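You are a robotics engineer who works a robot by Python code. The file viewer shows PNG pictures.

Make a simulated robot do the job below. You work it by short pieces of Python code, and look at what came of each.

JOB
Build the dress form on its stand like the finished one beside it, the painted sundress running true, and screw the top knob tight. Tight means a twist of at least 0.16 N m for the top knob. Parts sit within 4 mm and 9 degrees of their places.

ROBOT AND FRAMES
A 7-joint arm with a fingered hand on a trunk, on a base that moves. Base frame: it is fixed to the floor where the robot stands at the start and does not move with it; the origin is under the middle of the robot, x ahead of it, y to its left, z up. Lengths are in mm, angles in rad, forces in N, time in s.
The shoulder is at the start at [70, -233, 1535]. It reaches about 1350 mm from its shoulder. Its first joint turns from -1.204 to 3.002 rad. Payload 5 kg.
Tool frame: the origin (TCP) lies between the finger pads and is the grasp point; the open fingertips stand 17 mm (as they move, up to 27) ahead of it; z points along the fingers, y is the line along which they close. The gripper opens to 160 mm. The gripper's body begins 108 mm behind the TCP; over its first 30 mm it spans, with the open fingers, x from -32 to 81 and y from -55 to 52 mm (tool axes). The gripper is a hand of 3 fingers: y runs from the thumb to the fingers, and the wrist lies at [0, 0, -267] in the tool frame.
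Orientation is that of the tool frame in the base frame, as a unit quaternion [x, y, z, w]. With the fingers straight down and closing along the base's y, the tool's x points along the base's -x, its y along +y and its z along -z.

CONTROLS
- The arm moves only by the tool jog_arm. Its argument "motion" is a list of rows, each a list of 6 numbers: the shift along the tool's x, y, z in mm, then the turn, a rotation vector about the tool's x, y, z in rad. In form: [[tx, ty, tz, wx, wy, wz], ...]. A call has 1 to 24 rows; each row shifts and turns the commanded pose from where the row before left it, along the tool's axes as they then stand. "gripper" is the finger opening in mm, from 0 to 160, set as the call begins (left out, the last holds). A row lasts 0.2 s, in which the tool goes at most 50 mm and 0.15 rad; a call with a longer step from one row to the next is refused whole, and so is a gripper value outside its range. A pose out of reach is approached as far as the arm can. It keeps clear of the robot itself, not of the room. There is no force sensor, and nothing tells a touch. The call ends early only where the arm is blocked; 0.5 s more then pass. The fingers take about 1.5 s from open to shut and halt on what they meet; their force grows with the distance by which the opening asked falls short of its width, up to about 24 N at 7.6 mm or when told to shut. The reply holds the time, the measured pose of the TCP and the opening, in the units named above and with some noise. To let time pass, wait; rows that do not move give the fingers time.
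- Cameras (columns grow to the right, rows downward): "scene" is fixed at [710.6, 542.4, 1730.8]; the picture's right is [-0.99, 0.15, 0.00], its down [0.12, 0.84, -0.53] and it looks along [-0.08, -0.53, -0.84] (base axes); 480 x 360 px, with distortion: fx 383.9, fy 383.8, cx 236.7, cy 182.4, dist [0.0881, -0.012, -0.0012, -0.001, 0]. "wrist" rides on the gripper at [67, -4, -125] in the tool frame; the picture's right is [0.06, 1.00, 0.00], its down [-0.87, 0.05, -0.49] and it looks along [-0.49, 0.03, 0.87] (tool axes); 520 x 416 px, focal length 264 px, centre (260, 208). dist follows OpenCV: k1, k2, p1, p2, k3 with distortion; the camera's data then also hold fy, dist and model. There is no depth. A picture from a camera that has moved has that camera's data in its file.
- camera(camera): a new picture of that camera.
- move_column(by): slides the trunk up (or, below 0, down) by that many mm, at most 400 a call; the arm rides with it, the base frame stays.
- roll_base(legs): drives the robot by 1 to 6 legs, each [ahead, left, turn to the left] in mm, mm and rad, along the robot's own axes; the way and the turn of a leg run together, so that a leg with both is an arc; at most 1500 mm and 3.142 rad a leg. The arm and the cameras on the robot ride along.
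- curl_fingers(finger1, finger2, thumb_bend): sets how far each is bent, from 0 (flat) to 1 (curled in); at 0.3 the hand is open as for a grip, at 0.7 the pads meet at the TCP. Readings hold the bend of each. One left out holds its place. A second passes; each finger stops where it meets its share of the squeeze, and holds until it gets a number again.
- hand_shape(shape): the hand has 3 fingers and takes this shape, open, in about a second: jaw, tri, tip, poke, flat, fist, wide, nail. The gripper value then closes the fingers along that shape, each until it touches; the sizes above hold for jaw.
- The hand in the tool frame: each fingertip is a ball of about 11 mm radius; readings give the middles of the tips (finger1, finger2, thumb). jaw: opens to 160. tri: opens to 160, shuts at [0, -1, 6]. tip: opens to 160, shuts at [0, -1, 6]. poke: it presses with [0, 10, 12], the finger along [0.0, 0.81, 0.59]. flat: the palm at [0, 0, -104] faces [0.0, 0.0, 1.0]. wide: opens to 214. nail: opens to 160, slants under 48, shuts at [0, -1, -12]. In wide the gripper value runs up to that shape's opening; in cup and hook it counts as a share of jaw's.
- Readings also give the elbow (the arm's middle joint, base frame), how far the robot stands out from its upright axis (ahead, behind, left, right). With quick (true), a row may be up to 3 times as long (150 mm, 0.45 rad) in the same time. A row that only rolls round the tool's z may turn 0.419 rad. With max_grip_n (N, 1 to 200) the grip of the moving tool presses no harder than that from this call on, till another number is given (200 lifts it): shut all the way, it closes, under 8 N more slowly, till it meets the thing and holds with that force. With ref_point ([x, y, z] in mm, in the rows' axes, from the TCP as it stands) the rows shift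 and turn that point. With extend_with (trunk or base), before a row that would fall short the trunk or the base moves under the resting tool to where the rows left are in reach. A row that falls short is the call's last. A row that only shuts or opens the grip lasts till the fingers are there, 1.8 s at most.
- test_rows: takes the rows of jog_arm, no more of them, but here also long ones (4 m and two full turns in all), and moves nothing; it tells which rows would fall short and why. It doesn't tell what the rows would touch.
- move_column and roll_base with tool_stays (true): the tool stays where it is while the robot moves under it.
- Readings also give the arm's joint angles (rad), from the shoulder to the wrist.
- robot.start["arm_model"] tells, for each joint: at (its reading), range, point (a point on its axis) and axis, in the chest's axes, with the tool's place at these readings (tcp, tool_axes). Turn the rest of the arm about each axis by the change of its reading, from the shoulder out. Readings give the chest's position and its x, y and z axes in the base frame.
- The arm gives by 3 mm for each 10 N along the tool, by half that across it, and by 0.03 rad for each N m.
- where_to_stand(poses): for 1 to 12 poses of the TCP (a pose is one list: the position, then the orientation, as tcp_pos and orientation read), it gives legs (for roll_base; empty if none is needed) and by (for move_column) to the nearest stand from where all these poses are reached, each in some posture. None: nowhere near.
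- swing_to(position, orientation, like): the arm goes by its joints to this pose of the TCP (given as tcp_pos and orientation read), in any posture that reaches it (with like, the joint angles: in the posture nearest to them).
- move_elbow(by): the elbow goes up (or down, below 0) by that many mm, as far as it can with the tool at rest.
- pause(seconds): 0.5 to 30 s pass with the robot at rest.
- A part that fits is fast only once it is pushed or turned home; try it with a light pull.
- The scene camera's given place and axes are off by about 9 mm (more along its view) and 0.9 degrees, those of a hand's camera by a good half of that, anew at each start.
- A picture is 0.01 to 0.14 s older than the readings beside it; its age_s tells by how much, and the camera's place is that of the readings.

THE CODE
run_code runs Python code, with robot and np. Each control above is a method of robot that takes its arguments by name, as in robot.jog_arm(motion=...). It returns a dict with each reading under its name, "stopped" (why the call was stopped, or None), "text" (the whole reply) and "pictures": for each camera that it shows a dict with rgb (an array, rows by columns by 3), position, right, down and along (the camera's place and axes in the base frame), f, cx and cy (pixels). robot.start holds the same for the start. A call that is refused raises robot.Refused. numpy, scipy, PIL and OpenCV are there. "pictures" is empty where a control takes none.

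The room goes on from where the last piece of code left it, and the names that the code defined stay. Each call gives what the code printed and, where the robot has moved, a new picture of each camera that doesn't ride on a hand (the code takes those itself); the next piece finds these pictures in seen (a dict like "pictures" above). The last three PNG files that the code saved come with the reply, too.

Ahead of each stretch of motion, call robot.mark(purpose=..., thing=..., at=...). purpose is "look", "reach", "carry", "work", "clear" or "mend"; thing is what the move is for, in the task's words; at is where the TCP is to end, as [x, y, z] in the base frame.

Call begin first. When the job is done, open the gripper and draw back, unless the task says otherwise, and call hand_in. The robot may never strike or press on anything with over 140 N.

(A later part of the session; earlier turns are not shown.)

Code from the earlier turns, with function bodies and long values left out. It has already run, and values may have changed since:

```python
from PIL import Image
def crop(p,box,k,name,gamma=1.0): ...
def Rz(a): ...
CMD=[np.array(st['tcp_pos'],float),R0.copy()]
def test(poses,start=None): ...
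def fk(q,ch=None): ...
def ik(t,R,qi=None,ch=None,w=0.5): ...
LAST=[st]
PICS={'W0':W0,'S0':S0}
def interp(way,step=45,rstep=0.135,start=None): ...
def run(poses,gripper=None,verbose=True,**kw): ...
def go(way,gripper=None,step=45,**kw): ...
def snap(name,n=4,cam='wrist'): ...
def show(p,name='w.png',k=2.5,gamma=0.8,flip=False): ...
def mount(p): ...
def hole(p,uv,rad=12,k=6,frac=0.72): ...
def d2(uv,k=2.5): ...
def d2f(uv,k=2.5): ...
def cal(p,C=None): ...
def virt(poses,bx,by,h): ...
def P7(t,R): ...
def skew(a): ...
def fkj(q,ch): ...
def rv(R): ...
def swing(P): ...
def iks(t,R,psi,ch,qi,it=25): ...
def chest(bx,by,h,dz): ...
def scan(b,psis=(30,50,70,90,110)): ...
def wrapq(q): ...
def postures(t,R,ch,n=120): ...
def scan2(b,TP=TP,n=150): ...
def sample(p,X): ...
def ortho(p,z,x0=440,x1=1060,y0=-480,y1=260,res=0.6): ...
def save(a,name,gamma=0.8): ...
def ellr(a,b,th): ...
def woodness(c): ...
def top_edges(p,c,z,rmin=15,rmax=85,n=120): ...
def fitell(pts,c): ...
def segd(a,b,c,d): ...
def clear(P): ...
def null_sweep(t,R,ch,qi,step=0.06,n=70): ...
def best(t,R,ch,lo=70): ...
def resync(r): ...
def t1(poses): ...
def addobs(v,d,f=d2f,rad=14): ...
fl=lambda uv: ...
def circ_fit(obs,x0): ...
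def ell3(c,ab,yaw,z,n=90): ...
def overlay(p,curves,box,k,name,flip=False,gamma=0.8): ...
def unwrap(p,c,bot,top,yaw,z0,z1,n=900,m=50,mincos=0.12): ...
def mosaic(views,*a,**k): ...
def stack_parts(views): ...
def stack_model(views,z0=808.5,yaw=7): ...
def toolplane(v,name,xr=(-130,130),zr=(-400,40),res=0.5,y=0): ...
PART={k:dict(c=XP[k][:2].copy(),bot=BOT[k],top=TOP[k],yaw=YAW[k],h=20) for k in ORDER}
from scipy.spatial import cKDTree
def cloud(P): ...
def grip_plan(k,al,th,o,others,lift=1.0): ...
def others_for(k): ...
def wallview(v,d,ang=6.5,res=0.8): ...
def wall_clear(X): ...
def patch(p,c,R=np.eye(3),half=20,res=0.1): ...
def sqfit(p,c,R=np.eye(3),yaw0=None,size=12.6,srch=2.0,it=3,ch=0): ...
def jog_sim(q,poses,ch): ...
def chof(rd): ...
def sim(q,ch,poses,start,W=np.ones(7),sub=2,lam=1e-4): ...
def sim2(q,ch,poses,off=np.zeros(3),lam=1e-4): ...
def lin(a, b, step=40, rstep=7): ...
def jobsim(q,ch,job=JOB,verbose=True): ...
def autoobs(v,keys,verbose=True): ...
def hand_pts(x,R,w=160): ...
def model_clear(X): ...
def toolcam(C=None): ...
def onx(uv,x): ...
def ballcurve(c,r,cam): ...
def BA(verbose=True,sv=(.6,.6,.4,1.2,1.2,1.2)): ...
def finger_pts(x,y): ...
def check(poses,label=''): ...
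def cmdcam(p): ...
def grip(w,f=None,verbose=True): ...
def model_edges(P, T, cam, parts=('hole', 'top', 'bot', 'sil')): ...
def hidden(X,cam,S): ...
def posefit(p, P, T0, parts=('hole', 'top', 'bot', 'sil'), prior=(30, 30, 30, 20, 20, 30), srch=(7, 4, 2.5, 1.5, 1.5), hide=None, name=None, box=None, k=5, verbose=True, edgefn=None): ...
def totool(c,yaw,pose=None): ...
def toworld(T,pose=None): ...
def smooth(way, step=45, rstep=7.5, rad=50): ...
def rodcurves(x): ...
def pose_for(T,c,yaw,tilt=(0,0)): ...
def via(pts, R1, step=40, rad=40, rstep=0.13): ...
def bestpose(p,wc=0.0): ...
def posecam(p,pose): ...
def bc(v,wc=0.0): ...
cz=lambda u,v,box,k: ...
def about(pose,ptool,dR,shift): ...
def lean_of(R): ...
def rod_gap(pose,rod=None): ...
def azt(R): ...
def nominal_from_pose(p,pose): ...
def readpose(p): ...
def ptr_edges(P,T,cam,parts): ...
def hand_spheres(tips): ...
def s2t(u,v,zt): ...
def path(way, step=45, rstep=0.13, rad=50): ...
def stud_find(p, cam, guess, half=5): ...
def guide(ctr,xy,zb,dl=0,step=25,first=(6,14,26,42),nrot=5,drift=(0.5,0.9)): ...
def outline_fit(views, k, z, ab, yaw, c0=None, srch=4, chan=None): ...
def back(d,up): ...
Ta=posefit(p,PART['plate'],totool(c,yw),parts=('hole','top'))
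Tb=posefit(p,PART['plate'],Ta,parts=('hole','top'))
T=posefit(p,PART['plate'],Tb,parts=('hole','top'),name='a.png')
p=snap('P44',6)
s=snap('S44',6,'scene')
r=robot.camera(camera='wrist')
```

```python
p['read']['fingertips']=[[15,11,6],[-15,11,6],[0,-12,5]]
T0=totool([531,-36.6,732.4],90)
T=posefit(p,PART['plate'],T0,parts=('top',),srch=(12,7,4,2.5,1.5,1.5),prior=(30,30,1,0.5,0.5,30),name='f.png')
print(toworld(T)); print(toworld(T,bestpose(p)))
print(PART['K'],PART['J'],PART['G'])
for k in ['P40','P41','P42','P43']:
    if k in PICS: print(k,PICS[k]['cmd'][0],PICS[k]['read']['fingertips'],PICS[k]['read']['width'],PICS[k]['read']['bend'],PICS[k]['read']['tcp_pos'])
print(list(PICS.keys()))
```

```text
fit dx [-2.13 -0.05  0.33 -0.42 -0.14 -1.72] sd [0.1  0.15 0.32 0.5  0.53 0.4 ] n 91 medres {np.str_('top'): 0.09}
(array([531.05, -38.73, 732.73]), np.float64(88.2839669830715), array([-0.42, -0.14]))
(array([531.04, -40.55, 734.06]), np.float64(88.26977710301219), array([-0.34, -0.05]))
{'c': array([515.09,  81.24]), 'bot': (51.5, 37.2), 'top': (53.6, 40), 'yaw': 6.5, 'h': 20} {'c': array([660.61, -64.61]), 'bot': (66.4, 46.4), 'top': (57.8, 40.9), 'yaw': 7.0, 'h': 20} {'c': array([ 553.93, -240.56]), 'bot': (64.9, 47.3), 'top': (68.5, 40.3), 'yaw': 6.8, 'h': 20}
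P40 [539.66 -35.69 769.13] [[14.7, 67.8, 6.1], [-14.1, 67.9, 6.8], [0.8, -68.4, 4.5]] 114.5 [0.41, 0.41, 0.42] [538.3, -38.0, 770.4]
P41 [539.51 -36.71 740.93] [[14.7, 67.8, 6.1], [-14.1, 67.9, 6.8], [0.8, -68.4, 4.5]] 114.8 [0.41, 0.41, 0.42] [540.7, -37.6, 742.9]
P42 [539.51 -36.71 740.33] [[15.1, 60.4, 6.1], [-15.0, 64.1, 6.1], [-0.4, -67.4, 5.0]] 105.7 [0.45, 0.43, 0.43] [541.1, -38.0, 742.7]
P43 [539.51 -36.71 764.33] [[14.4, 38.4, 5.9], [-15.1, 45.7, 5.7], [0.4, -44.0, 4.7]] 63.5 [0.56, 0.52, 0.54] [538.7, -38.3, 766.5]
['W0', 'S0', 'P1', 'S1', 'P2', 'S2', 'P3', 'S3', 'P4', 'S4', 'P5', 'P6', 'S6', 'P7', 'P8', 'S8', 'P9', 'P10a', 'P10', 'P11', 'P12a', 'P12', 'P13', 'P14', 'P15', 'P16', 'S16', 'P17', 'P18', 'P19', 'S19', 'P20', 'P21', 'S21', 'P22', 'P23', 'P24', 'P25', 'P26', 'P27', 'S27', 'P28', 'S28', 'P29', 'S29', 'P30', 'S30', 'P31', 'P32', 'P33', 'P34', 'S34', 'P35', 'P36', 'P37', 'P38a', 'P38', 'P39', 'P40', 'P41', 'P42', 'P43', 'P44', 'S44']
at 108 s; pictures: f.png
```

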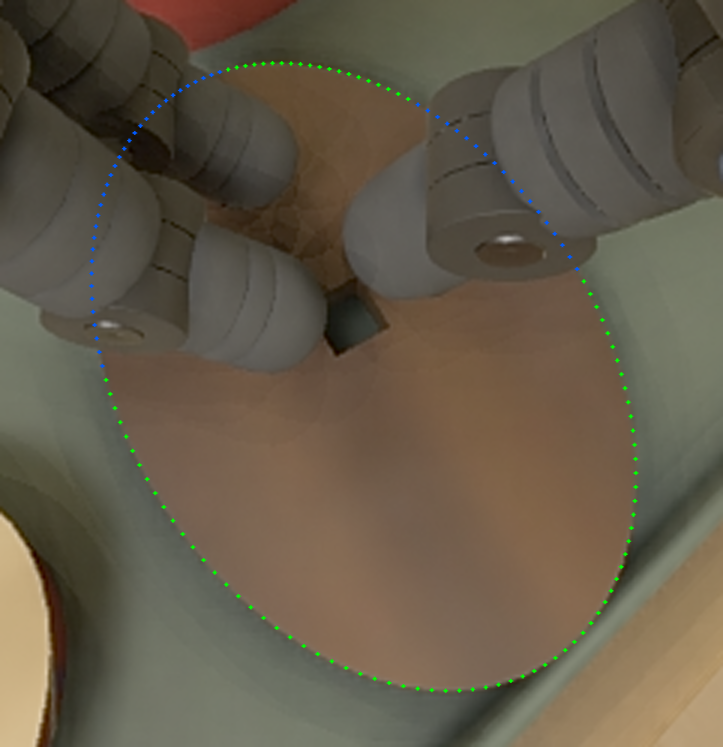

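```python
TPL=T
def eld(q,a,b):
    th=np.linspace(0,2*np.pi,3600); E=np.c_[b*np.cos(th),a*np.sin(th)]; d=np.linalg.norm(E-q[:2],axis=1); j=d.argmin(); n=(q[:2]-E[j])/d[j]; return d[j],n
for k,c0,y0 in [('P36',(531.4,-34.4),97),('P37',(531.4,-34.4),97),('P38a',(531.4,-34.4),97),('P38',(531.4,-34.4),97),('P39',(531.4,-34.4),97),('P40',(531.4,-34.4),96),('P41',(531.4,-34.4),96),('P42',(530.6,-36.6),94)]:
    q=PICS[k]; rd=q['read']
    if q['cmd'][0][2]>900: continue
    T0=totool([*c0,732.4],y0,q['cmd'])
    Tq=posefit(q,PART['plate'],T0,parts=('top','hole'),srch=(7,4,2.5,1.5,1.5),prior=(30,30,10,0.7,0.7,30),verbose=False)
    print(k,q['cmd'][0],rd['time_s'],rd['width'],rd['fingertips'],toworld(Tq,q['cmd']))
    for tp in rd['fingertips']:
        v=Tq[1].T@(np.array(tp)-Tq[0]); d,n=eld(v,67.7,47.9); nt=Tq[1]@np.r_[n,0]
        print('    horiz %.1f above top %.1f dist %.1f inplane angle %.0f'%(d,v[2],np.hypot(d,max(v[2],0)),np.degrees(np.arctan2(nt[0],abs(nt[1])))))
a=crop(PICS['P41']['rgb'][::-1,::-1],(60,130,440,416),3,None,0.6); b=crop(PICS['P42']['rgb'][::-1,::-1],(60,130,440,416),3,None,0.6)
Image.fromarray(a).save('a.png'); Image.fromarray(b).save('b.png')
```

```text
P36 [818.33 319.28 802.85] 88.4 18.9 [[14.4, 19.1, 6.7], [-15.1, 19.1, 6.4], [0.3, -20.3, 4.6]] (array([531.4, -34.4, 732.4]), np.float64(97.00000000000001), array([0., 0.]))
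    horiz 386.3 above top 58.5 dist 390.7 inplane angle -89
    horiz 412.6 above top 72.0 dist 418.8 inplane angle -89
    horiz 400.2 above top 65.7 dist 405.5 inplane angle -84
P37 [539.54 -38.12 776.7 ] 94.2 117.1 [[14.5, 69.4, 5.8], [-14.6, 69.9, 6.6], [0.0, -70.5, 5.4]] (array([531.53, -33.35, 733.63]), np.float64(96.94258748437953), array([-0.4, -0.3]))
    horiz 16.8 above top 36.7 dist 40.4 inplane angle 18
    horiz 13.4 above top 35.8 dist 38.2 inplane angle -3
    horiz 17.4 above top 38.2 dist 42.0 inplane angle -20
P38a [539.66 -35.69 745.13] 95.0 117.1 [[14.5, 69.4, 5.8], [-14.6, 69.9, 6.6], [0.0, -70.5, 5.4]] (array([531.36, -33.08, 733.45]), np.float64(96.95841030457741), array([-0.38, -0.29]))
    horiz 18.8 above top 5.3 dist 19.5 inplane angle 18
    horiz 15.0 above top 4.4 dist 15.7 inplane angle -3
    horiz 15.4 above top 6.8 dist 16.9 inplane angle -20
P38 [539.66 -35.69 745.13] 96.5 97.6 [[15.3, 55.6, 5.5], [-14.9, 61.4, 6.8], [0.3, -62.2, 4.6]] (array([530.95, -34.  , 732.75]), np.float64(96.44395649197315), array([-0.31, -0.26]))
    horiz 7.2 above top 6.5 dist 9.7 inplane angle 21
    horiz 7.7 above top 5.1 dist 9.2 inplane angle -3
    horiz 6.7 above top 8.2 dist 10.6 inplane angle -21
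P39 [539.66 -35.69 769.13] 97.8 65.4 [[14.4, 39.6, 5.8], [-14.8, 44.6, 5.7], [0.1, -44.8, 4.4]] (array([530.53, -34.61, 733.15]), np.float64(96.22960141233189), array([-0.34, -0.27]))
    horiz 7.1 above top 29.9 dist 30.7 inplane angle -24
    horiz 8.1 above top 29.9 dist 30.9 inplane angle 4
    horiz 9.8 above top 31.9 dist 33.3 inplane angle 27
P40 [539.66 -35.69 769.13] 100.9 114.5 [[14.7, 67.8, 6.1], [-14.1, 67.9, 6.8], [0.8, -68.4, 4.5]] (array([531.38, -34.37, 732.63]), np.float64(96.2195887764757), array([-0.33, -0.2 ]))
    horiz 18.9 above top 30.0 dist 35.4 inplane angle 18
    horiz 14.4 above top 29.2 dist 32.6 inplane angle -2
    horiz 12.0 above top 32.4 dist 34.5 inplane angle -20
P41 [539.51 -36.71 740.93] 102.1 114.8 [[14.7, 67.8, 6.1], [-14.1, 67.9, 6.8], [0.8, -68.4, 4.5]] (array([530.86, -34.34, 732.52]), np.float64(96.2627203342178), array([-0.27, -0.29]))
    horiz 17.8 above top 1.8 dist 17.9 inplane angle 18
    horiz 13.6 above top 1.1 dist 13.7 inplane angle -2
    horiz 13.1 above top 4.4 dist 13.8 inplane angle -20
P42 [539.51 -36.71 740.33] 103.5 105.7 [[15.1, 60.4, 6.1], [-15.0, 64.1, 6.1], [-0.4, -67.4, 5.0]] (array([530.63, -36.64, 732.03]), np.float64(94.09443670219473), array([-0.23, -0.21]))
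    horiz 13.8 above top 1.9 dist 13.9 inplane angle 19
    horiz 12.6 above top 1.8 dist 12.7 inplane angle -2
    horiz 10.8 above top 3.6 dist 11.4 inplane angle -20
at 108 s; pictures: a.png, b.png
```

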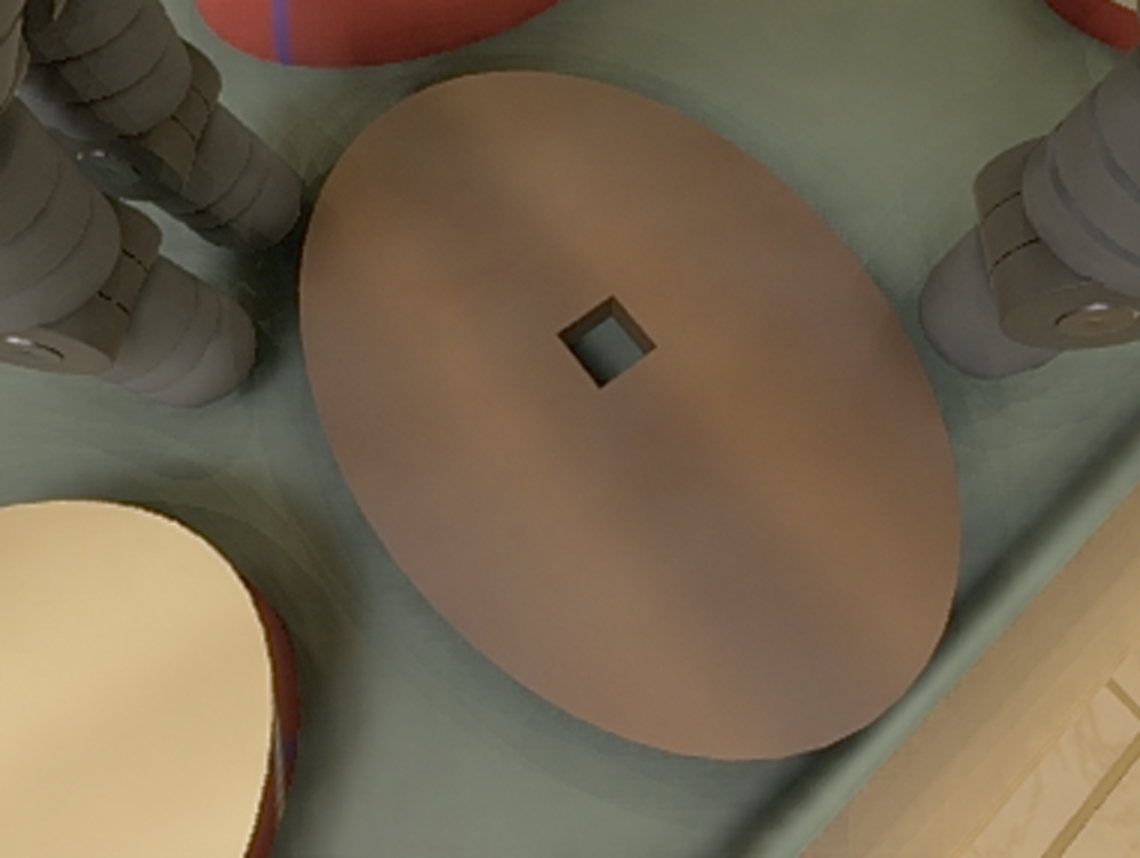

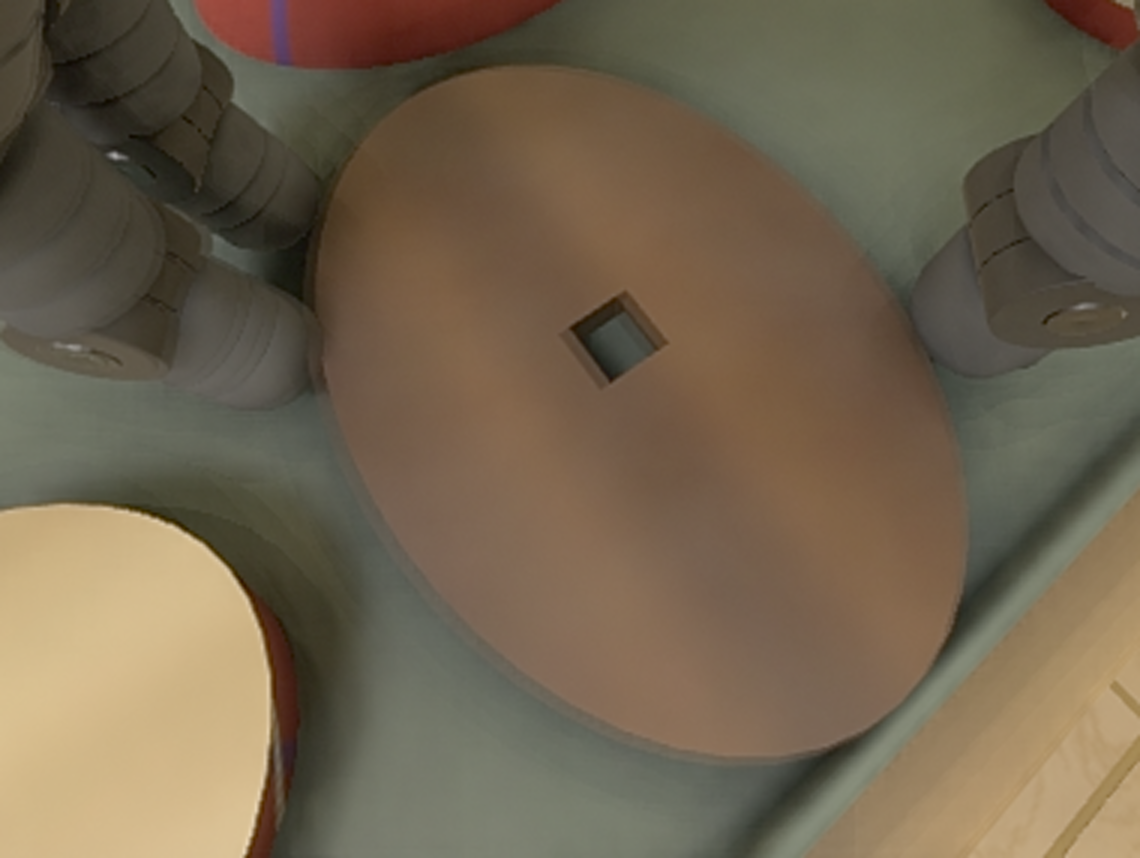

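```python
PART['plate']['c']=np.array([531.05,-38.73]); PART['plate']['yaw']=88.3
TK=posefit(p,PART['K'],totool([515.1,81.2,742.7],6.5),parts=('top','bot','hole'),srch=(12,7,4,2.5,1.5),prior=(30,30,.5,0.3,0.3,2),name='f.png')
print('K in cmd frame',toworld(TK))
KK=dict(PART['K']); KK['c']=toworld(TK)[0][:2]
ok_=cKDTree(np.vstack([cloud(KK),cloud(PART['J']),cloud(PART['G'])]))
for al in (-30,-25,-20,-15,-10,-2):
    for o in (-14,-10,-6,-2,2):
        g=grip_plan('plate',al,0,o,ok_,lift=0.5); print(al,o,'w %.1f'%g['w'],'ang',g['ang'].round(),'cl',g['cl'].round(1),'dy',g['dy'])
```

```text
fit dx [0.1  1.07 1.19 0.36 1.06 0.02] sd [0.11 0.2  0.39 0.69 0.48 0.64] n 69 medres {np.str_('hole'): 0.06, np.str_('top'): 0.08}
K in cmd frame (array([515.08,  82.28, 743.89]), np.float64(6.518601690401145), array([ 1.1 , -0.24]))
-30 -14 w 99.0 ang [13. 14. 21.] cl [19.2 32.2 69.9] dy -1.5
-30 -10 w 100.5 ang [19.  9. 21.] cl [15.2 36.1 72.4] dy -3.0
-30 -6 w 102.0 ang [19.  8. 14.] cl [11.4 40.  74.7] dy -4.0
-30 -2 w 103.0 ang [19.  8. 14.] cl [ 7.6 36.7 77.4] dy -5.5
-30 2 w 103.5 ang [27. 10. 15.] cl [ 3.8 32.8 80.5] dy -7.0
-25 -14 w 96.0 ang [15. 11. 22.] cl [14.2 37.5 67.3] dy -0.5
-25 -10 w 98.0 ang [14. 10. 15.] cl [10.5 38.8 69.1] dy -2.0
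-25 -6 w 99.5 ang [14.  9. 16.] cl [ 6.7 34.8 71.4] dy -3.5
-25 -2 w 100.5 ang [20.  8. 16.] cl [ 3.2 31.  73.7] dy -4.5
-25 2 w 101.0 ang [20.  8. 11.] cl [-0.3 27.2 76.4] dy -6.0
-20 -14 w 94.5 ang [10. 13. 15.] cl [ 9.8 37.  64.9] dy 0.0
-20 -10 w 96.0 ang [15. 13. 16.] cl [ 6.3 33.1 66.5] dy -1.0
-20 -6 w 97.5 ang [14.  8. 16.] cl [ 2.8 29.3 68.3] dy -2.5
-20 -2 w 98.5 ang [21.  8. 11.] cl [-0.5 25.4 70.5] dy -4.0
-20 2 w 99.0 ang [20.  8. 12.] cl [-3.6 21.8 72.9] dy -5.0
-15 -14 w 94.0 ang [10. 12. 15.] cl [ 5.6 31.1 63.2] dy 1.0
-15 -10 w 94.0 ang [10. 12. 16.] cl [ 2.9 27.7 64.6] dy 0.0
-15 -6 w 95.5 ang [14. 12. 10.] cl [-0.1 24.  65.9] dy -1.0
-15 -2 w 96.5 ang [13.  8. 11.] cl [-2.8 20.3 67.7] dy -2.5
-15 2 w 97.5 ang [19.  8.  8.] cl [-5.6 16.7 69.6] dy -4.0
-10 -14 w 93.5 ang [10. 17. 14.] cl [ 2.  25.3 62.2] dy 2.0
-10 -10 w 94.0 ang [ 9. 16. 10.] cl [-0.3 21.9 63.2] dy 1.0
-10 -6 w 94.5 ang [14. 11. 10.] cl [-2.1 18.9 63.8] dy 0.0
-10 -2 w 95.0 ang [13. 11. 11.] cl [-4.1 15.4 65.5] dy -1.5
-10 2 w 96.0 ang [18.  8.  8.] cl [-6.1 11.9 66.9] dy -2.5
-2 -14 w 94.0 ang [ 9. 18. 12.] cl [-2.3 15.9 61.9] dy 4.0
-2 -10 w 94.5 ang [ 8. 18.  9.] cl [-3.5 12.9 62. ] dy 3.0
-2 -6 w 94.5 ang [ 8. 12.  9.] cl [-4.  10.4 62.1] dy 1.5
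-2 -2 w 94.0 ang [11. 13.  8.] cl [-4.1  8.  62.8] dy 0.5
-2 2 w 94.5 ang [11. 13.  8.] cl [-4.6  5.1 63.8] dy -1.0
at 108 s; pictures: f.png
```

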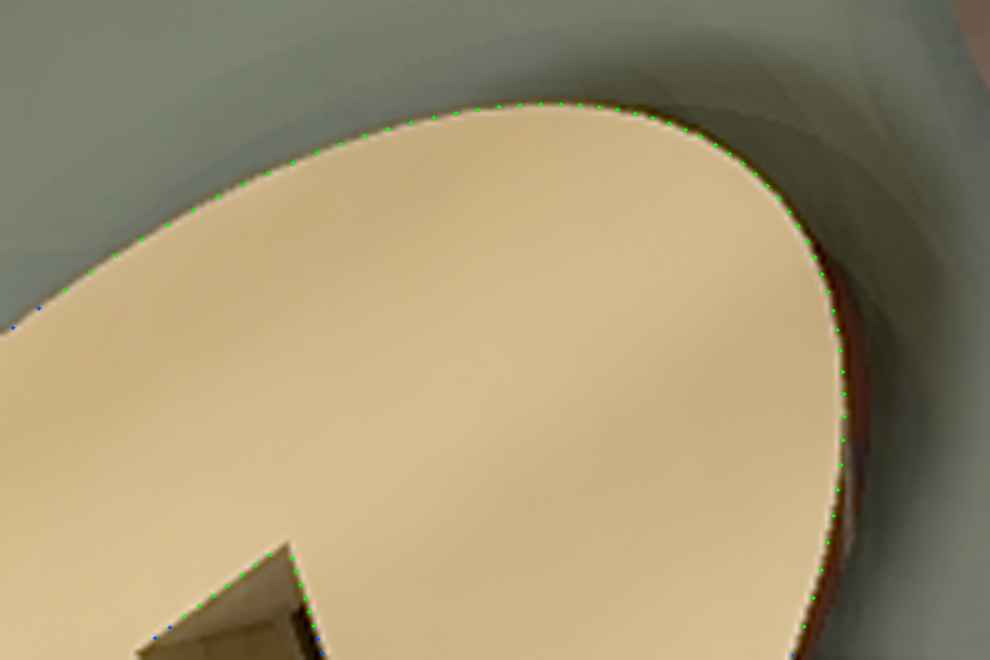

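```python
g=grip_plan('plate',-21,0,-11,ok_,lift=0.5); print(g)
R1=g['R']; t1=g['t'].copy(); t1[2]=741.4
W=106; t1=t1-R1[:,1]*((W-g['w'])/2-3.2)   # fingers 3 mm off the plate, thumb farther
for x,y in((15,W/2+11),(-15,W/2+11),(0,-W/2-11)):
    F=finger_pts(x,y)@R1.T+t1; print('K',ok_.query(F)[0].min()-11,'plate',cKDTree(cloud(PART['plate'])).query(F)[0].min()-11)
t2=t1+np.array([1.5,-12.5,0])
ps=interp([(np.r_[t1[:2],760],R1,1.6)],45); print(len(ps))
ps=[(CMD[0]+(np.r_[t1[:2],761]-CMD[0])*s, Rz(14*s)@CMD[1]) for s in (.1,.3,.5,.7,.85,.95,1)]
ps+=[(np.r_[t1[:2],z],R1) for z in(755,748,743.5,741.4)]
ps+=[(t1+(t2-t1)*s,R1) for s in(.25,.5,.75,1)]
if check(ps):
    robot.mark(purpose='mend',thing='hem plate',at=[float(v) for v in t2])
    run(ps,gripper=W,max_grip_n=200)
    p=snap('P45',4); print(p['read']['fingertips'])
    T=posefit(p,PART['plate'],totool([530.5,-46.5,732.4],86),parts=('top','hole'),srch=(12,7,4,2.5,1.5,1.5),prior=(30,30,10,0.5,0.5,30))
    print(toworld(T)); show(p,'w.png',2.2,0.6,flip=True)
```

```text
{'t': array([541.77, -41.51, 741.2 ]), 'R': array([[-0.93,  0.36,  0.  ],
       [ 0.36,  0.93,  0.  ],
       [ 0.  ,  0.  , -1.  ]]), 'w': np.float64(96.5), 'ang': array([12.62,  9.85, 16.12]), 'cl': array([ 7.8 , 35.12, 66.47]), 'dy': np.float64(-1.0), 'yc': np.float64(1.25)}
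K 6.860966331500574 plate 4.017883937737588
K 34.50613980307398 plate 3.1334558728458113
K 62.373040773719964 plate 6.033926399777421
5
 n 15 err 0.0 arm clear [122. 214. 390.] hand-model 196 swing 131..134 marg [2.01 1.22 0.71 0.52 0.75 1.53 1.58] qend [ 0.86  1.34 -1.86  1.94 -0.66 -0.45  1.15]
    every row is in reach
t 110.9 tcp [543.3 -57.7 743. ] err [ 0.59 -2.25  1.6 ] rot [0.02 0.11 0.15] w 105.9 q [0.873, 1.337, -1.874, 1.934, -0.648, -0.452, 1.15] elbow [466.6, -341.1, 1420.3] None
[[14.9, 64.6, 5.8], [-14.8, 64.6, 6.0], [0.0, -64.6, 4.2]]
fit dx [ 1.13 -0.25  0.1  -0.33 -0.22 -0.79] sd [0.07 0.04 0.06 0.09 0.24 0.11] n 162 medres {np.str_('hole'): 0.1, np.str_('top'): 0.08}
(array([530.83, -45.39, 732.5 ]), np.float64(85.20638980487837), array([-0.35, -0.19]))
at 111 s; pictures: scene, w.png
```

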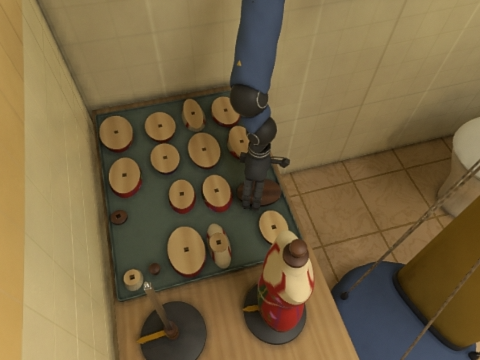

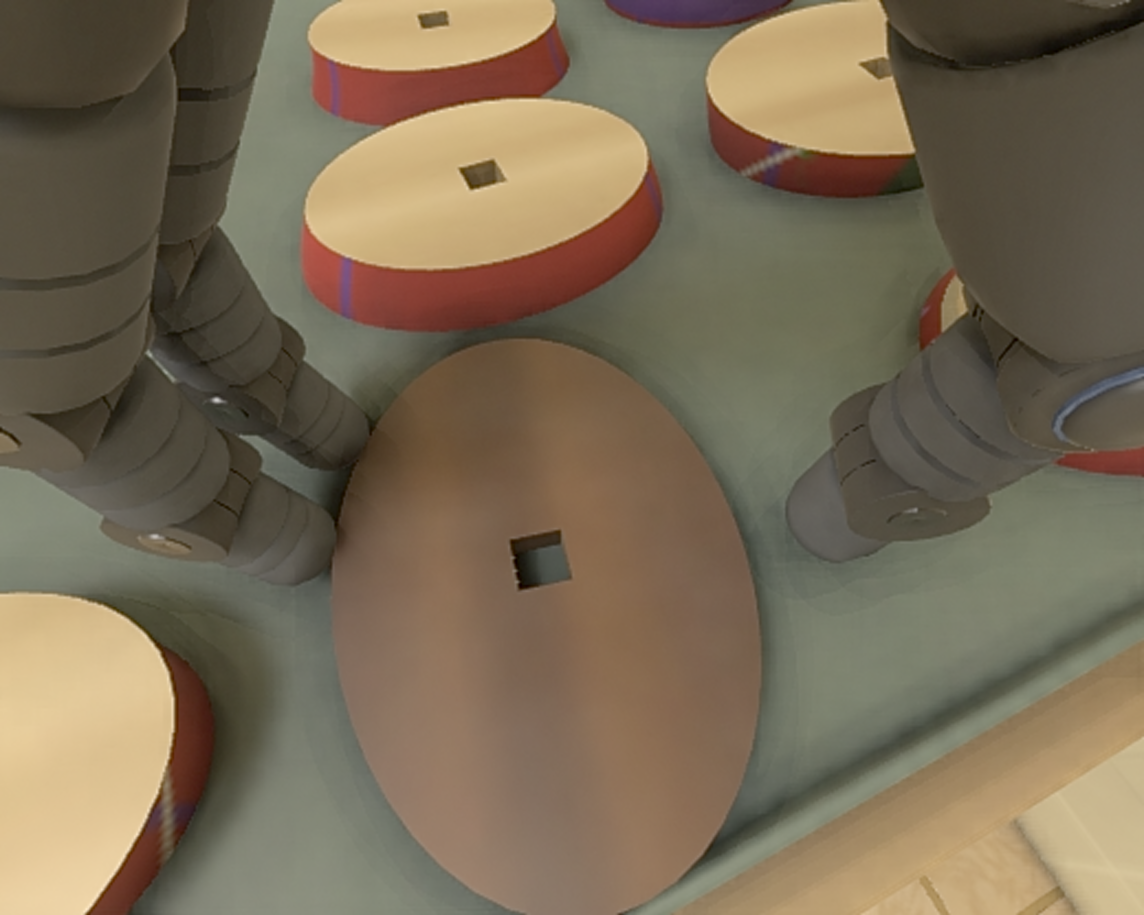

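```python
PART['plate']['c']=toworld(T)[0][:2]; PART['plate']['yaw']=toworld(T)[1]; trp=cKDTree(cloud(PART['plate']))
ps=[]
for al,o,gap in[(-18.5,-11,2.0),(-15,-8.5,2.2),(-11.5,-6,2.0),(-8.5,-4,1.8),(-6.5,-2.5,1.8)]:
    g=grip_plan('plate',al,0,o,ok_,lift=0.5); R1=g['R']; t1=g['t'].copy(); t1[2]=741.4; Wn=103
    t1=t1-R1[:,1]*((Wn-g['w'])/2-gap)
    print(al,g['w'],g['ang'].round(),g['dy'],t1,[ '%.1f/%.1f'%(ok_.query(finger_pts(x,y)@R1.T+t1)[0].min()-11,trp.query(finger_pts(x,y)@R1.T+t1)[0].min()-11) for x,y in((15,Wn/2+11),(-15,Wn/2+11),(0,-Wn/2-12))])
    ps.append((t1,R1))
print(CMD[0])
```

```text
-18.5 94.5 [ 9. 12. 12.] 0.5 [540.78 -50.3  741.4 ] ['10.8/2.0', '36.4/2.1', '54.1/7.0']
-15 94.0 [ 9. 11. 14.] 0.0 [538.44 -49.81 741.4 ] ['6.8/1.7', '30.4/1.8', '53.0/7.5']
-11.5 94.0 [13. 11. 10.] 0.5 [536.21 -49.03 741.4 ] ['3.5/1.9', '24.5/2.1', '52.4/7.5']
-8.5 94.0 [ 9. 10.  8.] 0.0 [534.31 -49.14 741.4 ] ['2.0/1.4', '20.1/1.6', '51.3/8.0']
-6.5 94.0 [10. 13.  8.] 0.0 [532.95 -48.85 741.4 ] ['1.2/1.4', '17.0/1.7', '51.1/7.9']
[542.71 -55.45 741.4 ]
at 111 s; pictures: none, as the robot has not moved
```

```python
ps=[(t-R[:,1]*0.7,R) for t,R in ps]
robot.mark(purpose='mend',thing='hem plate',at=[float(v) for v in ps[-1][0]])
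run(ps,gripper=102)
p=snap('P46',3)
def platefit(p,T0,verbose=True):
    T=posefit(p,PART['plate'],T0,parts=('top','hole'),srch=(7,4,2.5,1.5,1.5),prior=(30,30,10,3,3,30),verbose=False)
    if verbose:
        print('T',T[0],'world',toworld(T,p['cmd']))
        for tp in p['read']['fingertips']:
            v=T[1].T@(np.array(tp)-T[0]); d,n=eld(v,67.7,47.9); nt=T[1]@np.r_[n,0]
            print('    horiz %.1f above top %.1f inplane angle %.0f'%(d,v[2],np.degrees(np.arctan2(nt[0],abs(nt[1])))))
    return T
T=platefit(p,totool([530.8,-45.4,732.4],85.2)); show(p,'w.png',2.2,0.6,flip=True)
```

```text
t 112.3 tcp [532.9 -51.2 742.8] err [ 0.03 -1.65  1.4 ] rot [-0.1   0.24 -0.04] w 102.5 q [0.871, 1.332, -1.883, 1.951, -0.648, -0.473, 0.916] elbow [469.8, -342.7, 1418.7] None
T [2.23 2.7  8.51] world (array([530.96, -46.61, 732.89]), np.float64(85.75070452398496), array([-0.28, -0.09]))
    horiz 12.1 above top 2.5 inplane angle 7
    horiz 12.3 above top 2.2 inplane angle -8
    horiz 18.1 above top 4.0 inplane angle -2
at 112 s; pictures: scene, w.png
```

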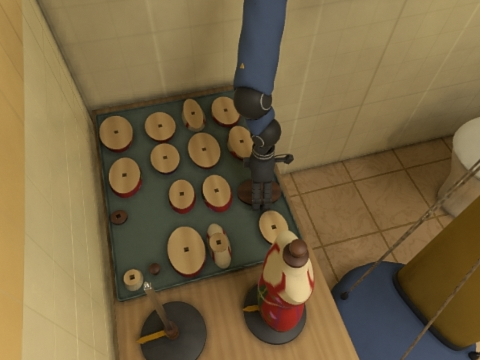

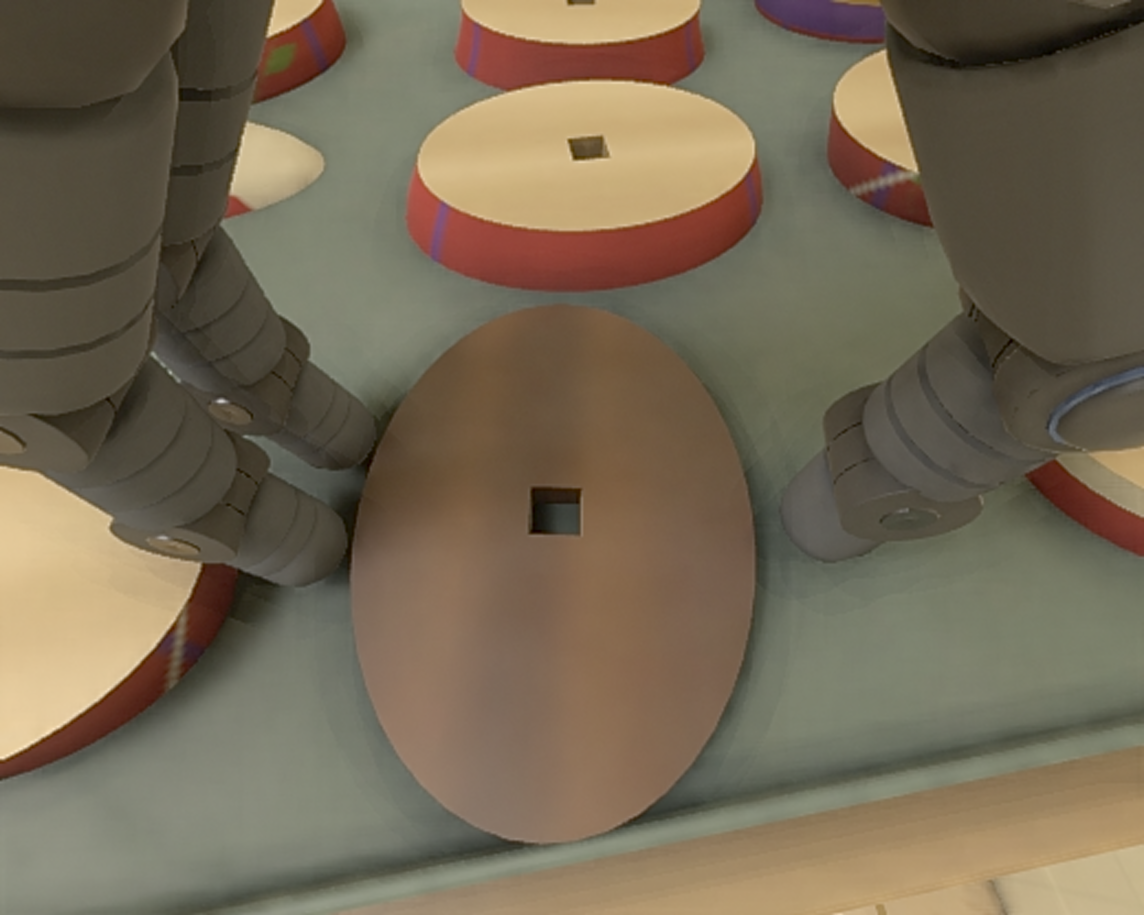

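```python
robot.mark(purpose='reach',thing='hem plate',at=[float(v) for v in CMD[0]+[0,0,-3.5]])
grip(0,5)
r=run([(CMD[0]+[0,0,-1.5],CMD[1]),(CMD[0]+[0,0,-3.5],CMD[1])])
print(r['fingertips'])
p=snap('P47',3); T=platefit(p,T); show(p,'w.png',2.2,0.6,flip=True)
```

```text
grip t 113.8 w 89.5 tips [[14.7, 53.5, 6.0], [-15.0, 54.0, 5.1], [-0.4, -58.7, 5.1]] bend [0.48, 0.48, 0.47] err [-0.07 -1.35  1.4 ] None
t 114.6 tcp [533.2 -51.7 743. ] err [ 0.33 -2.15  5.1 ] rot [ 0.02  0.34 -0.04] w 88.8 q [0.867, 1.332, -1.883, 1.95, -0.641, -0.468, 0.911] elbow [469.8, -342.7, 1418.7] None
[[15.4, 53.2, 5.9], [-15.0, 54.0, 5.1], [-0.4, -58.7, 5.1]]
T [ 1.02 -2.13  8.07] world (array([531.61, -51.54, 729.83]), np.float64(85.4824735326653), array([-0.31, -0.28]))
    horiz 8.6 above top 1.9 inplane angle 9
    horiz 9.2 above top 2.6 inplane angle -8
    horiz 8.7 above top 3.3 inplane angle -2
at 115 s; pictures: scene, w.png
```

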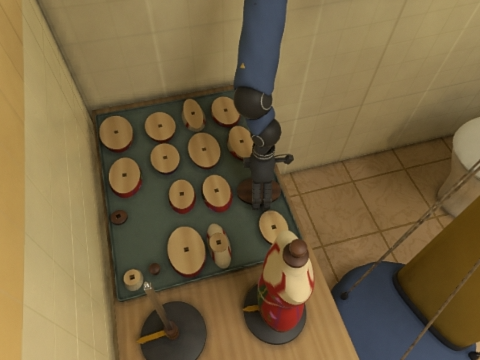

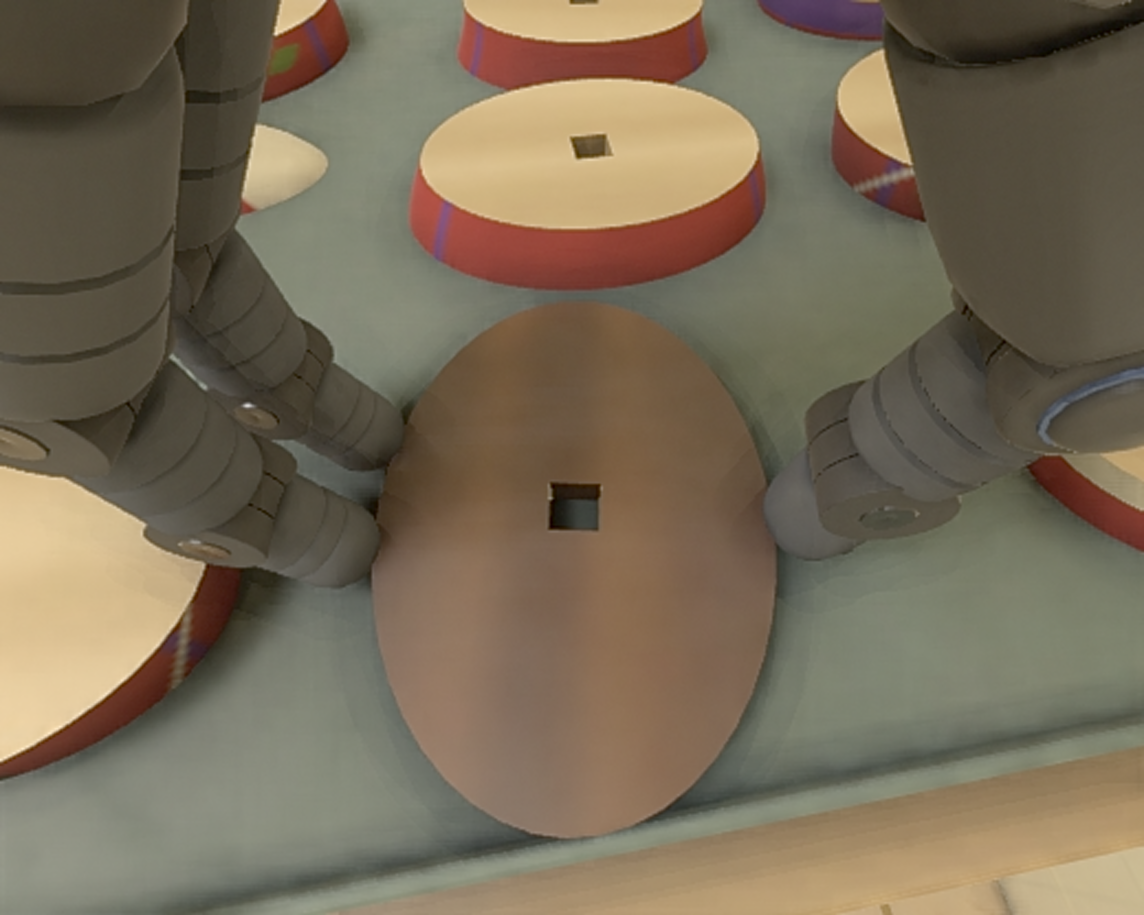

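```python
r=run([(CMD[0]+[0,0,-1.5],CMD[1]),(CMD[0]+[0,0,-3],CMD[1])])
print(r['fingertips'])
p=snap('P48',3); T=platefit(p,T)
_=platefit(PICS['P45'],totool([530.83,-45.39,732.5],85.2,PICS['P45']['cmd']))
```

```text
t 115.0 tcp [533.3 -51.8 742.7] err [ 0.43 -2.25  7.8 ] rot [0.36 0.21 0.08] w 88.8 q [0.866, 1.333, -1.881, 1.946, -0.635, -0.463, 0.904] elbow [466.3, -341.0, 1414.7] None
time_s: 115.0
tcp_pos: [533.3, -51.8, 742.7]
orientation: [0.056, 0.998, 0.003, -0.002]
width: 88.8
shape: jaw
bend: [0.49, 0.48, 0.47]
fingertips: [[15.4, 53.2, 5.9], [-15.0, 54.0, 5.1], [-0.4, -58.7, 5.1]]
joint angles: [0.866, 1.333, -1.881, 1.946, -0.635, -0.463, 0.904]
elbow: [466.3, -341.0, 1414.7]
joints allow a turn about the tool's z of: [2.094, -4.014]
trunk travel left (down, up): [-925.0, 15.0]
robot x, y, heading: [1.5, 300.0, 0.39]
stands out: [445.0, 280.0, 280.0, 865.0]
chest position: [6.5, 294.0, 1534.3]
chest axes: [[0.9257, 0.3781, -0.0016], [-0.3781, 0.9257, 0.0052], [0.0034, -0.0042, 1.0]]
Traceback (most recent call last):
  File "code101", line 1, in <module>
    r=run([(CMD[0]+[0,0,-1.5],CMD[1]),(CMD[0]+[0,0,-3],CMD[1])])
  File "code8", line 26, in run
    print(r['text']); raise RuntimeError('off')
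                      ^^^^^^^^^^^^^^^^^^^^^^^^^
RuntimeError: off
at 115 s; pictures: scene
```

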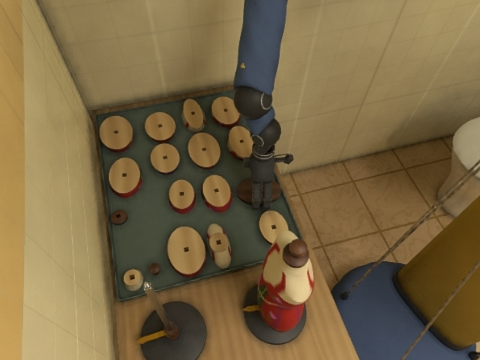

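```python
p=snap('P48',2); T=platefit(p,T)
robot.mark(purpose='carry',thing='hem plate',at=[float(CMD[0][0]),float(CMD[0][1]),770.])
r=run([(np.r_[CMD[0][:2],z],CMD[1]) for z in(739,743,748,755,763,769,772)])
print(r['fingertips'])
p=snap('P49',2); T=platefit(p,T); show(p,'w.png',2.2,0.6,flip=True)
```

```text
T [ 1.09 -1.95  7.77] world (array([531.57, -51.36, 727.13]), np.float64(85.52143198382777), array([-0.29,  0.13]))
    horiz 8.5 above top 2.0 inplane angle 9
    horiz 9.0 above top 2.7 inplane angle -8
    horiz 8.9 above top 2.6 inplane angle -1
t 116.9 tcp [533.5 -51.6 772.7] err [ 0.63 -2.05  0.7 ] rot [-0.32  0.36 -0.04] w 55.0 q [0.89, 1.37, -1.855, 2.004, -0.705, -0.476, 0.935] elbow [461.5, -350.6, 1435.3] None
[[14.9, 37.9, 6.5], [-14.5, 38.0, 5.7], [-0.1, -39.7, 4.8]]
T [-0.22  4.03 12.06] world (array([533.55, -45.57, 759.94]), np.float64(94.00006384626984), array([-3.74, 15.29]))
    horiz 14.3 above top 15.5 inplane angle -17
    horiz 17.1 above top 13.5 inplane angle 6
    horiz 4.2 above top -4.3 inplane angle 5
at 118 s; pictures: scene, w.png
```

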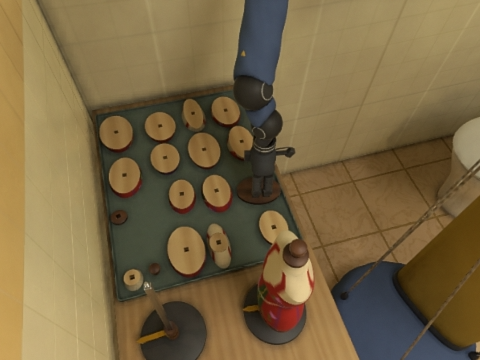

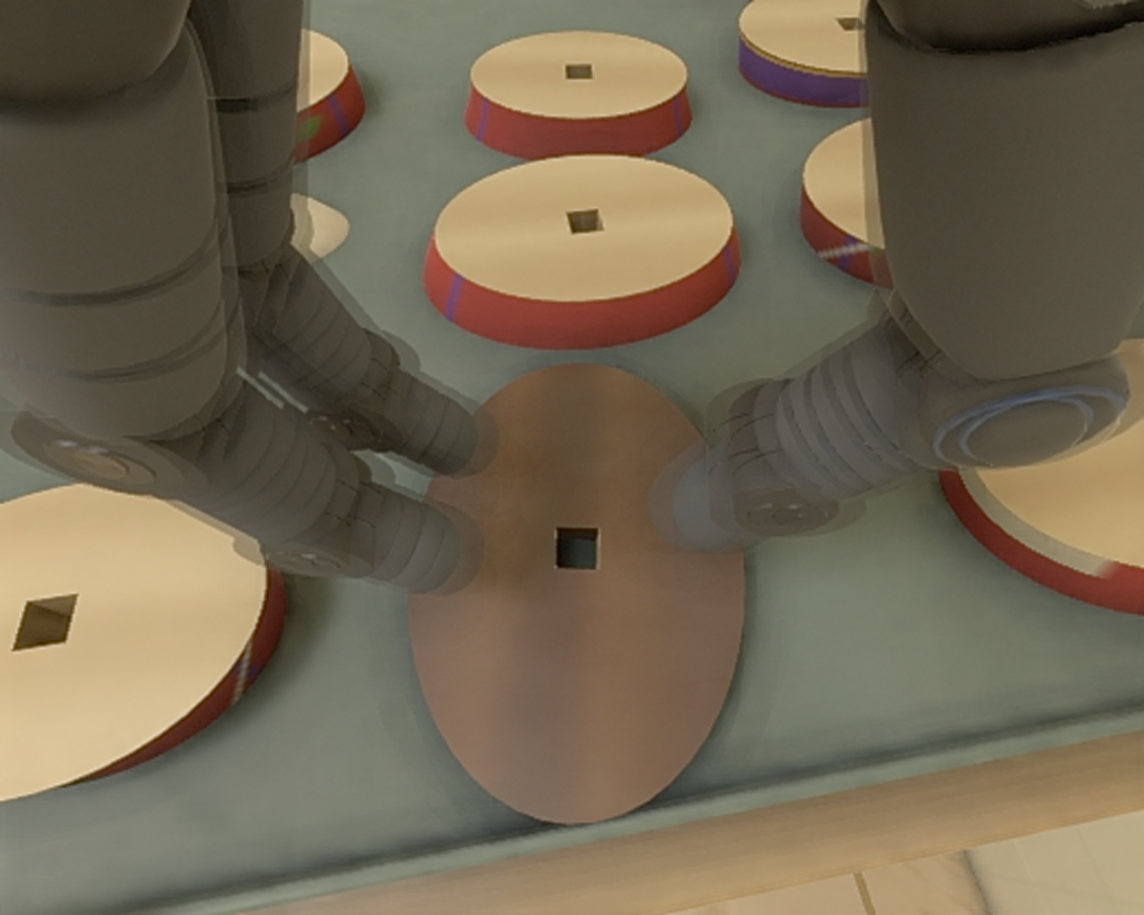

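```python
print('P45'); _=platefit(PICS['P45'],totool([530.83,-45.39,732.5],85.2,PICS['P45']['cmd']))
print(PART['sp1'],PART['ptr'])
for k in PICS:
    if k[0]=='P' and 'read' in PICS[k]:
        rd=PICS[k]['read']; print(k,rd['time_s'],rd['shape'],rd['width'],rd['fingertips'],rd['tcp_pos'])
p=snap('P50',6); s=snap('S50',6,'scene'); p['read']['fingertips']=[[15,11,6],[-15,11,6],[0,-12,5]]
T=posefit(p,PART['plate'],totool([531.6,-51.4,733.2],85.5),parts=('top','hole'),srch=(7,4,2.5,1.5,1.5),prior=(30,30,10,0.5,0.5,30)); print(toworld(T))
Image.fromarray(crop(PICS['P47']['rgb'][::-1,::-1],(130,170,420,416),4,None,0.6)).save('a.png')
Image.fromarray(crop(PICS['P45']['rgb'][::-1,::-1],(110,170,400,416),4,None,0.6)).save('b.png')
```

```text
P45
T [14.7   5.12  8.9 ] world (array([530.82, -45.4 , 732.5 ]), np.float64(85.1927908707388), array([-0.36, -0.24]))
    horiz 10.6 above top 2.7 inplane angle 7
    horiz 11.4 above top 2.4 inplane angle -11
    horiz 23.3 above top 5.1 inplane angle -14
{'c': array([ 594.11, -109.19]), 'bot': (14, 14), 'top': (14, 14), 'yaw': 0, 'h': 26} {'c': array([870.3 ,  -0.01]), 'bot': (48, 12), 'top': (48, 12), 'yaw': 5, 'h': 8}
P1 2.5 jaw 159.9 [[14.4, 90.3, 6.4], [-15.0, 89.6, 6.1], [0.3, -92.3, 5.0]] [719.4, -229.7, 921.4]
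P2 4.7 jaw 159.9 [[14.4, 90.3, 6.4], [-15.0, 89.6, 6.1], [0.3, -92.3, 5.0]] [518.8, -240.9, 891.6]
P3 6.2 jaw 160.0 [[14.4, 90.3, 6.4], [-15.0, 89.6, 6.1], [0.3, -92.3, 5.0]] [571.8, -27.0, 891.7]
P4 9.0 jaw 160.0 [[14.4, 90.3, 6.4], [-15.0, 89.6, 6.1], [0.3, -92.3, 5.0]] [417.6, 172.2, 864.8]
P5 12.3 jaw 160.0 [[14.4, 90.3, 6.4], [-15.0, 89.6, 6.1], [0.3, -92.3, 5.0]] [619.8, -188.6, 990.3]
P6 14.5 jaw 160.0 [[14.4, 90.3, 6.4], [-15.0, 89.6, 6.1], [0.3, -92.3, 5.0]] [621.1, 110.9, 990.0]
P7 16.0 jaw 76.2 [[14.6, 42.1, 5.5], [-15.2, 41.9, 5.5], [-0.4, -56.3, 4.5]] [758.9, -0.3, 866.0]
P8 21.0 jaw 42.8 [[15.7, 31.5, 5.7], [-14.7, 31.7, 5.6], [0.0, -33.2, 4.2]] [760.8, 0.7, 866.0]
P9 24.7 jaw 42.5 [[15.7, 31.5, 5.7], [-14.7, 31.7, 5.6], [0.2, -34.4, 4.6]] [761.2, 10.8, 792.2]
P10a 26.0 jaw 43.2 [[15.1, 31.2, 6.1], [-14.7, 31.7, 5.6], [0.2, -34.4, 4.6]] [762.5, 11.7, 748.6]
P10 27.7 jaw 22.7 [[15.1, 28.6, 6.1], [-14.8, 15.6, 5.1], [0.7, -16.5, 3.1]] [762.2, 12.6, 748.2]
P11 28.4 jaw 20.6 [[15.1, 28.6, 6.1], [-14.8, 15.6, 5.1], [0.7, -16.5, 3.1]] [762.2, 12.5, 748.6]
P12a 29.5 jaw 42.0 [[14.2, 38.3, 6.6], [-15.3, 28.2, 5.6], [-0.7, -29.6, 4.5]] [757.9, 4.8, 750.9]
P12 30.8 jaw 20.0 [[15.6, 22.7, 6.3], [-14.7, 20.3, 6.7], [0.3, -21.9, 4.8]] [757.9, 4.9, 751.2]
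P13 33.5 jaw 20.9 [[14.4, 22.7, 7.1], [-15.1, 19.0, 5.9], [-0.6, -20.1, 4.2]] [800.2, 199.4, 1084.0]
P14 35.6 jaw 20.9 [[14.4, 22.7, 7.1], [-15.1, 19.0, 5.9], [-0.6, -20.1, 4.2]] [820.2, 325.6, 1167.9]
P15 38.4 jaw 20.2 [[15.2, 21.6, 4.6], [-14.3, 18.0, 5.8], [-0.1, -20.2, 4.8]] [819.4, 324.4, 1168.6]
P16 40.2 jaw 20.2 [[15.2, 21.6, 4.6], [-14.3, 18.0, 5.8], [-0.1, -20.2, 4.8]] [819.1, 319.7, 1137.0]
P17 41.7 jaw 20.3 [[15.2, 21.6, 4.6], [-14.3, 18.0, 5.8], [-0.5, -20.6, 3.6]] [820.2, 321.6, 1122.1]
P18 43.3 jaw 20.3 [[15.2, 21.6, 4.6], [-14.3, 18.0, 5.8], [0.3, -21.1, 3.8]] [819.6, 319.9, 1035.9]
P19 46.4 jaw 20.7 [[15.2, 21.6, 4.6], [-14.3, 18.0, 5.8], [0.5, -20.4, 3.2]] [818.6, 320.1, 768.8]
P20 47.3 nail 149.1 [[15.9, 81.9, 8.7], [-15.4, 84.3, 8.6], [-0.5, -89.1, 6.2]] [819.6, 318.8, 767.9]
P21 53.4 nail 23.8 [[14.9, 22.6, -11.4], [-14.9, 23.0, -11.2], [0.2, -24.2, -13.4]] [874.6, -17.3, 785.8]
P22 54.6 nail 23.8 [[14.9, 22.6, -11.4], [-14.9, 23.0, -11.2], [0.2, -24.2, -13.4]] [872.3, -17.3, 729.7]
P23 57.0 nail 3.6 [[15.8, 12.1, -11.0], [-14.6, 12.0, -10.9], [-0.4, -15.2, -13.2]] [874.7, -16.5, 727.3]
P24 58.5 nail 2.6 [[15.8, 12.1, -11.0], [-14.6, 12.0, -10.9], [0.9, -15.5, -13.3]] [874.5, -15.3, 788.0]
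P25 61.7 nail 2.5 [[15.3, 12.4, -12.3], [-14.8, 11.3, -11.5], [0.9, -15.5, -13.3]] [864.4, 327.3, 1132.1]
P26 62.7 nail 2.5 [[15.3, 12.4, -12.3], [-14.8, 11.3, -11.5], [0.9, -15.5, -13.3]] [862.2, 328.9, 1108.2]
P27 63.8 nail 2.4 [[15.7, 12.0, -10.9], [-14.8, 11.3, -11.5], [0.9, -15.5, -13.3]] [863.9, 330.2, 1101.9]
P28 65.6 nail 2.2 [[15.7, 12.0, -10.9], [-14.8, 11.3, -11.5], [0.3, -14.4, -12.1]] [862.5, 328.1, 1015.2]
P29 67.7 nail 2.2 [[15.7, 12.0, -10.9], [-14.8, 11.3, -11.5], [0.3, -14.4, -12.1]] [862.9, 328.0, 941.0]
P30 70.1 nail 2.2 [[15.7, 12.0, -10.9], [-14.8, 11.3, -11.5], [0.3, -14.4, -12.1]] [863.3, 329.1, 774.0]
P31 71.0 jaw 159.5 [[15.1, 87.6, 6.9], [-14.9, 88.1, 8.0], [-0.4, -90.1, 5.9]] [863.5, 329.0, 774.1]
P32 75.3 jaw 41.1 [[15.0, 29.9, 6.0], [-15.1, 29.8, 5.1], [-0.3, -31.8, 3.6]] [595.6, -114.4, 783.2]
P33 78.5 jaw 21.0 [[14.5, 21.4, 6.4], [-15.1, 19.1, 6.4], [1.5, -22.0, 5.4]] [594.1, -111.0, 750.3]
P34 82.6 jaw 19.5 [[14.5, 21.4, 6.4], [-15.1, 19.1, 6.4], [0.1, -20.5, 4.2]] [818.8, 319.1, 1168.2]
P35 84.6 jaw 19.4 [[14.5, 21.4, 6.4], [-15.1, 19.1, 6.4], [-0.4, -20.4, 4.1]] [818.2, 318.4, 1119.3]
P36 88.4 jaw 18.9 [[14.4, 19.1, 6.7], [-15.1, 19.1, 6.4], [0.3, -20.3, 4.6]] [817.6, 319.0, 803.2]
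P37 94.2 jaw 117.1 [[14.5, 69.4, 5.8], [-14.6, 69.9, 6.6], [0.0, -70.5, 5.4]] [538.3, -40.3, 777.7]
P38a 95.0 jaw 117.1 [[14.5, 69.4, 5.8], [-14.6, 69.9, 6.6], [0.0, -70.5, 5.4]] [539.5, -38.0, 745.7]
P38 96.5 jaw 97.6 [[15.3, 55.6, 5.5], [-14.9, 61.4, 6.8], [0.3, -62.2, 4.6]] [538.9, -38.3, 746.7]
P39 97.8 jaw 65.4 [[14.4, 39.6, 5.8], [-14.8, 44.6, 5.7], [0.1, -44.8, 4.4]] [538.8, -37.9, 770.0]
P40 100.9 jaw 114.5 [[14.7, 67.8, 6.1], [-14.1, 67.9, 6.8], [0.8, -68.4, 4.5]] [538.3, -38.0, 770.4]
P41 102.1 jaw 114.8 [[14.7, 67.8, 6.1], [-14.1, 67.9, 6.8], [0.8, -68.4, 4.5]] [540.7, -37.6, 742.9]
P42 103.5 jaw 105.7 [[15.1, 60.4, 6.1], [-15.0, 64.1, 6.1], [-0.4, -67.4, 5.0]] [541.1, -38.0, 742.7]
P43 105.4 jaw 63.5 [[14.4, 38.4, 5.9], [-15.1, 45.7, 5.7], [0.4, -44.0, 4.7]] [538.7, -38.3, 766.5]
P44 105.4 jaw 63.5 [[15, 11, 6], [-15, 11, 6], [0, -12, 5]] [538.7, -38.3, 766.5]
P45 110.9 jaw 105.9 [[14.9, 64.6, 5.8], [-14.8, 64.6, 6.0], [0.0, -64.6, 4.2]] [543.3, -57.7, 743.0]
P46 112.3 jaw 102.5 [[13.9, 61.9, 5.9], [-14.7, 61.9, 6.1], [0.0, -63.3, 4.6]] [532.9, -51.2, 742.8]
P47 114.6 jaw 88.8 [[15.4, 53.2, 5.9], [-15.0, 54.0, 5.1], [-0.4, -58.7, 5.1]] [533.2, -51.7, 743.0]
P48 115.0 jaw 88.8 [[15.4, 53.2, 5.9], [-15.0, 54.0, 5.1], [-0.4, -58.7, 5.1]] [533.3, -51.8, 742.7]
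P49 116.9 jaw 55.0 [[14.9, 37.9, 6.5], [-14.5, 38.0, 5.7], [-0.1, -39.7, 4.8]] [533.5, -51.6, 772.7]
fit dx [-0.19 -1.    0.45 -0.36  2.57  0.86] sd [0.15 0.05 0.14 0.17 0.65 0.25] n 107 medres {np.str_('hole'): 0.12, np.str_('top'): 0.1}
(array([532.58, -51.66, 733.65]), np.float64(86.35379920493966), array([-0.18,  2.59]))
at 119 s; pictures: a.png, b.png
```

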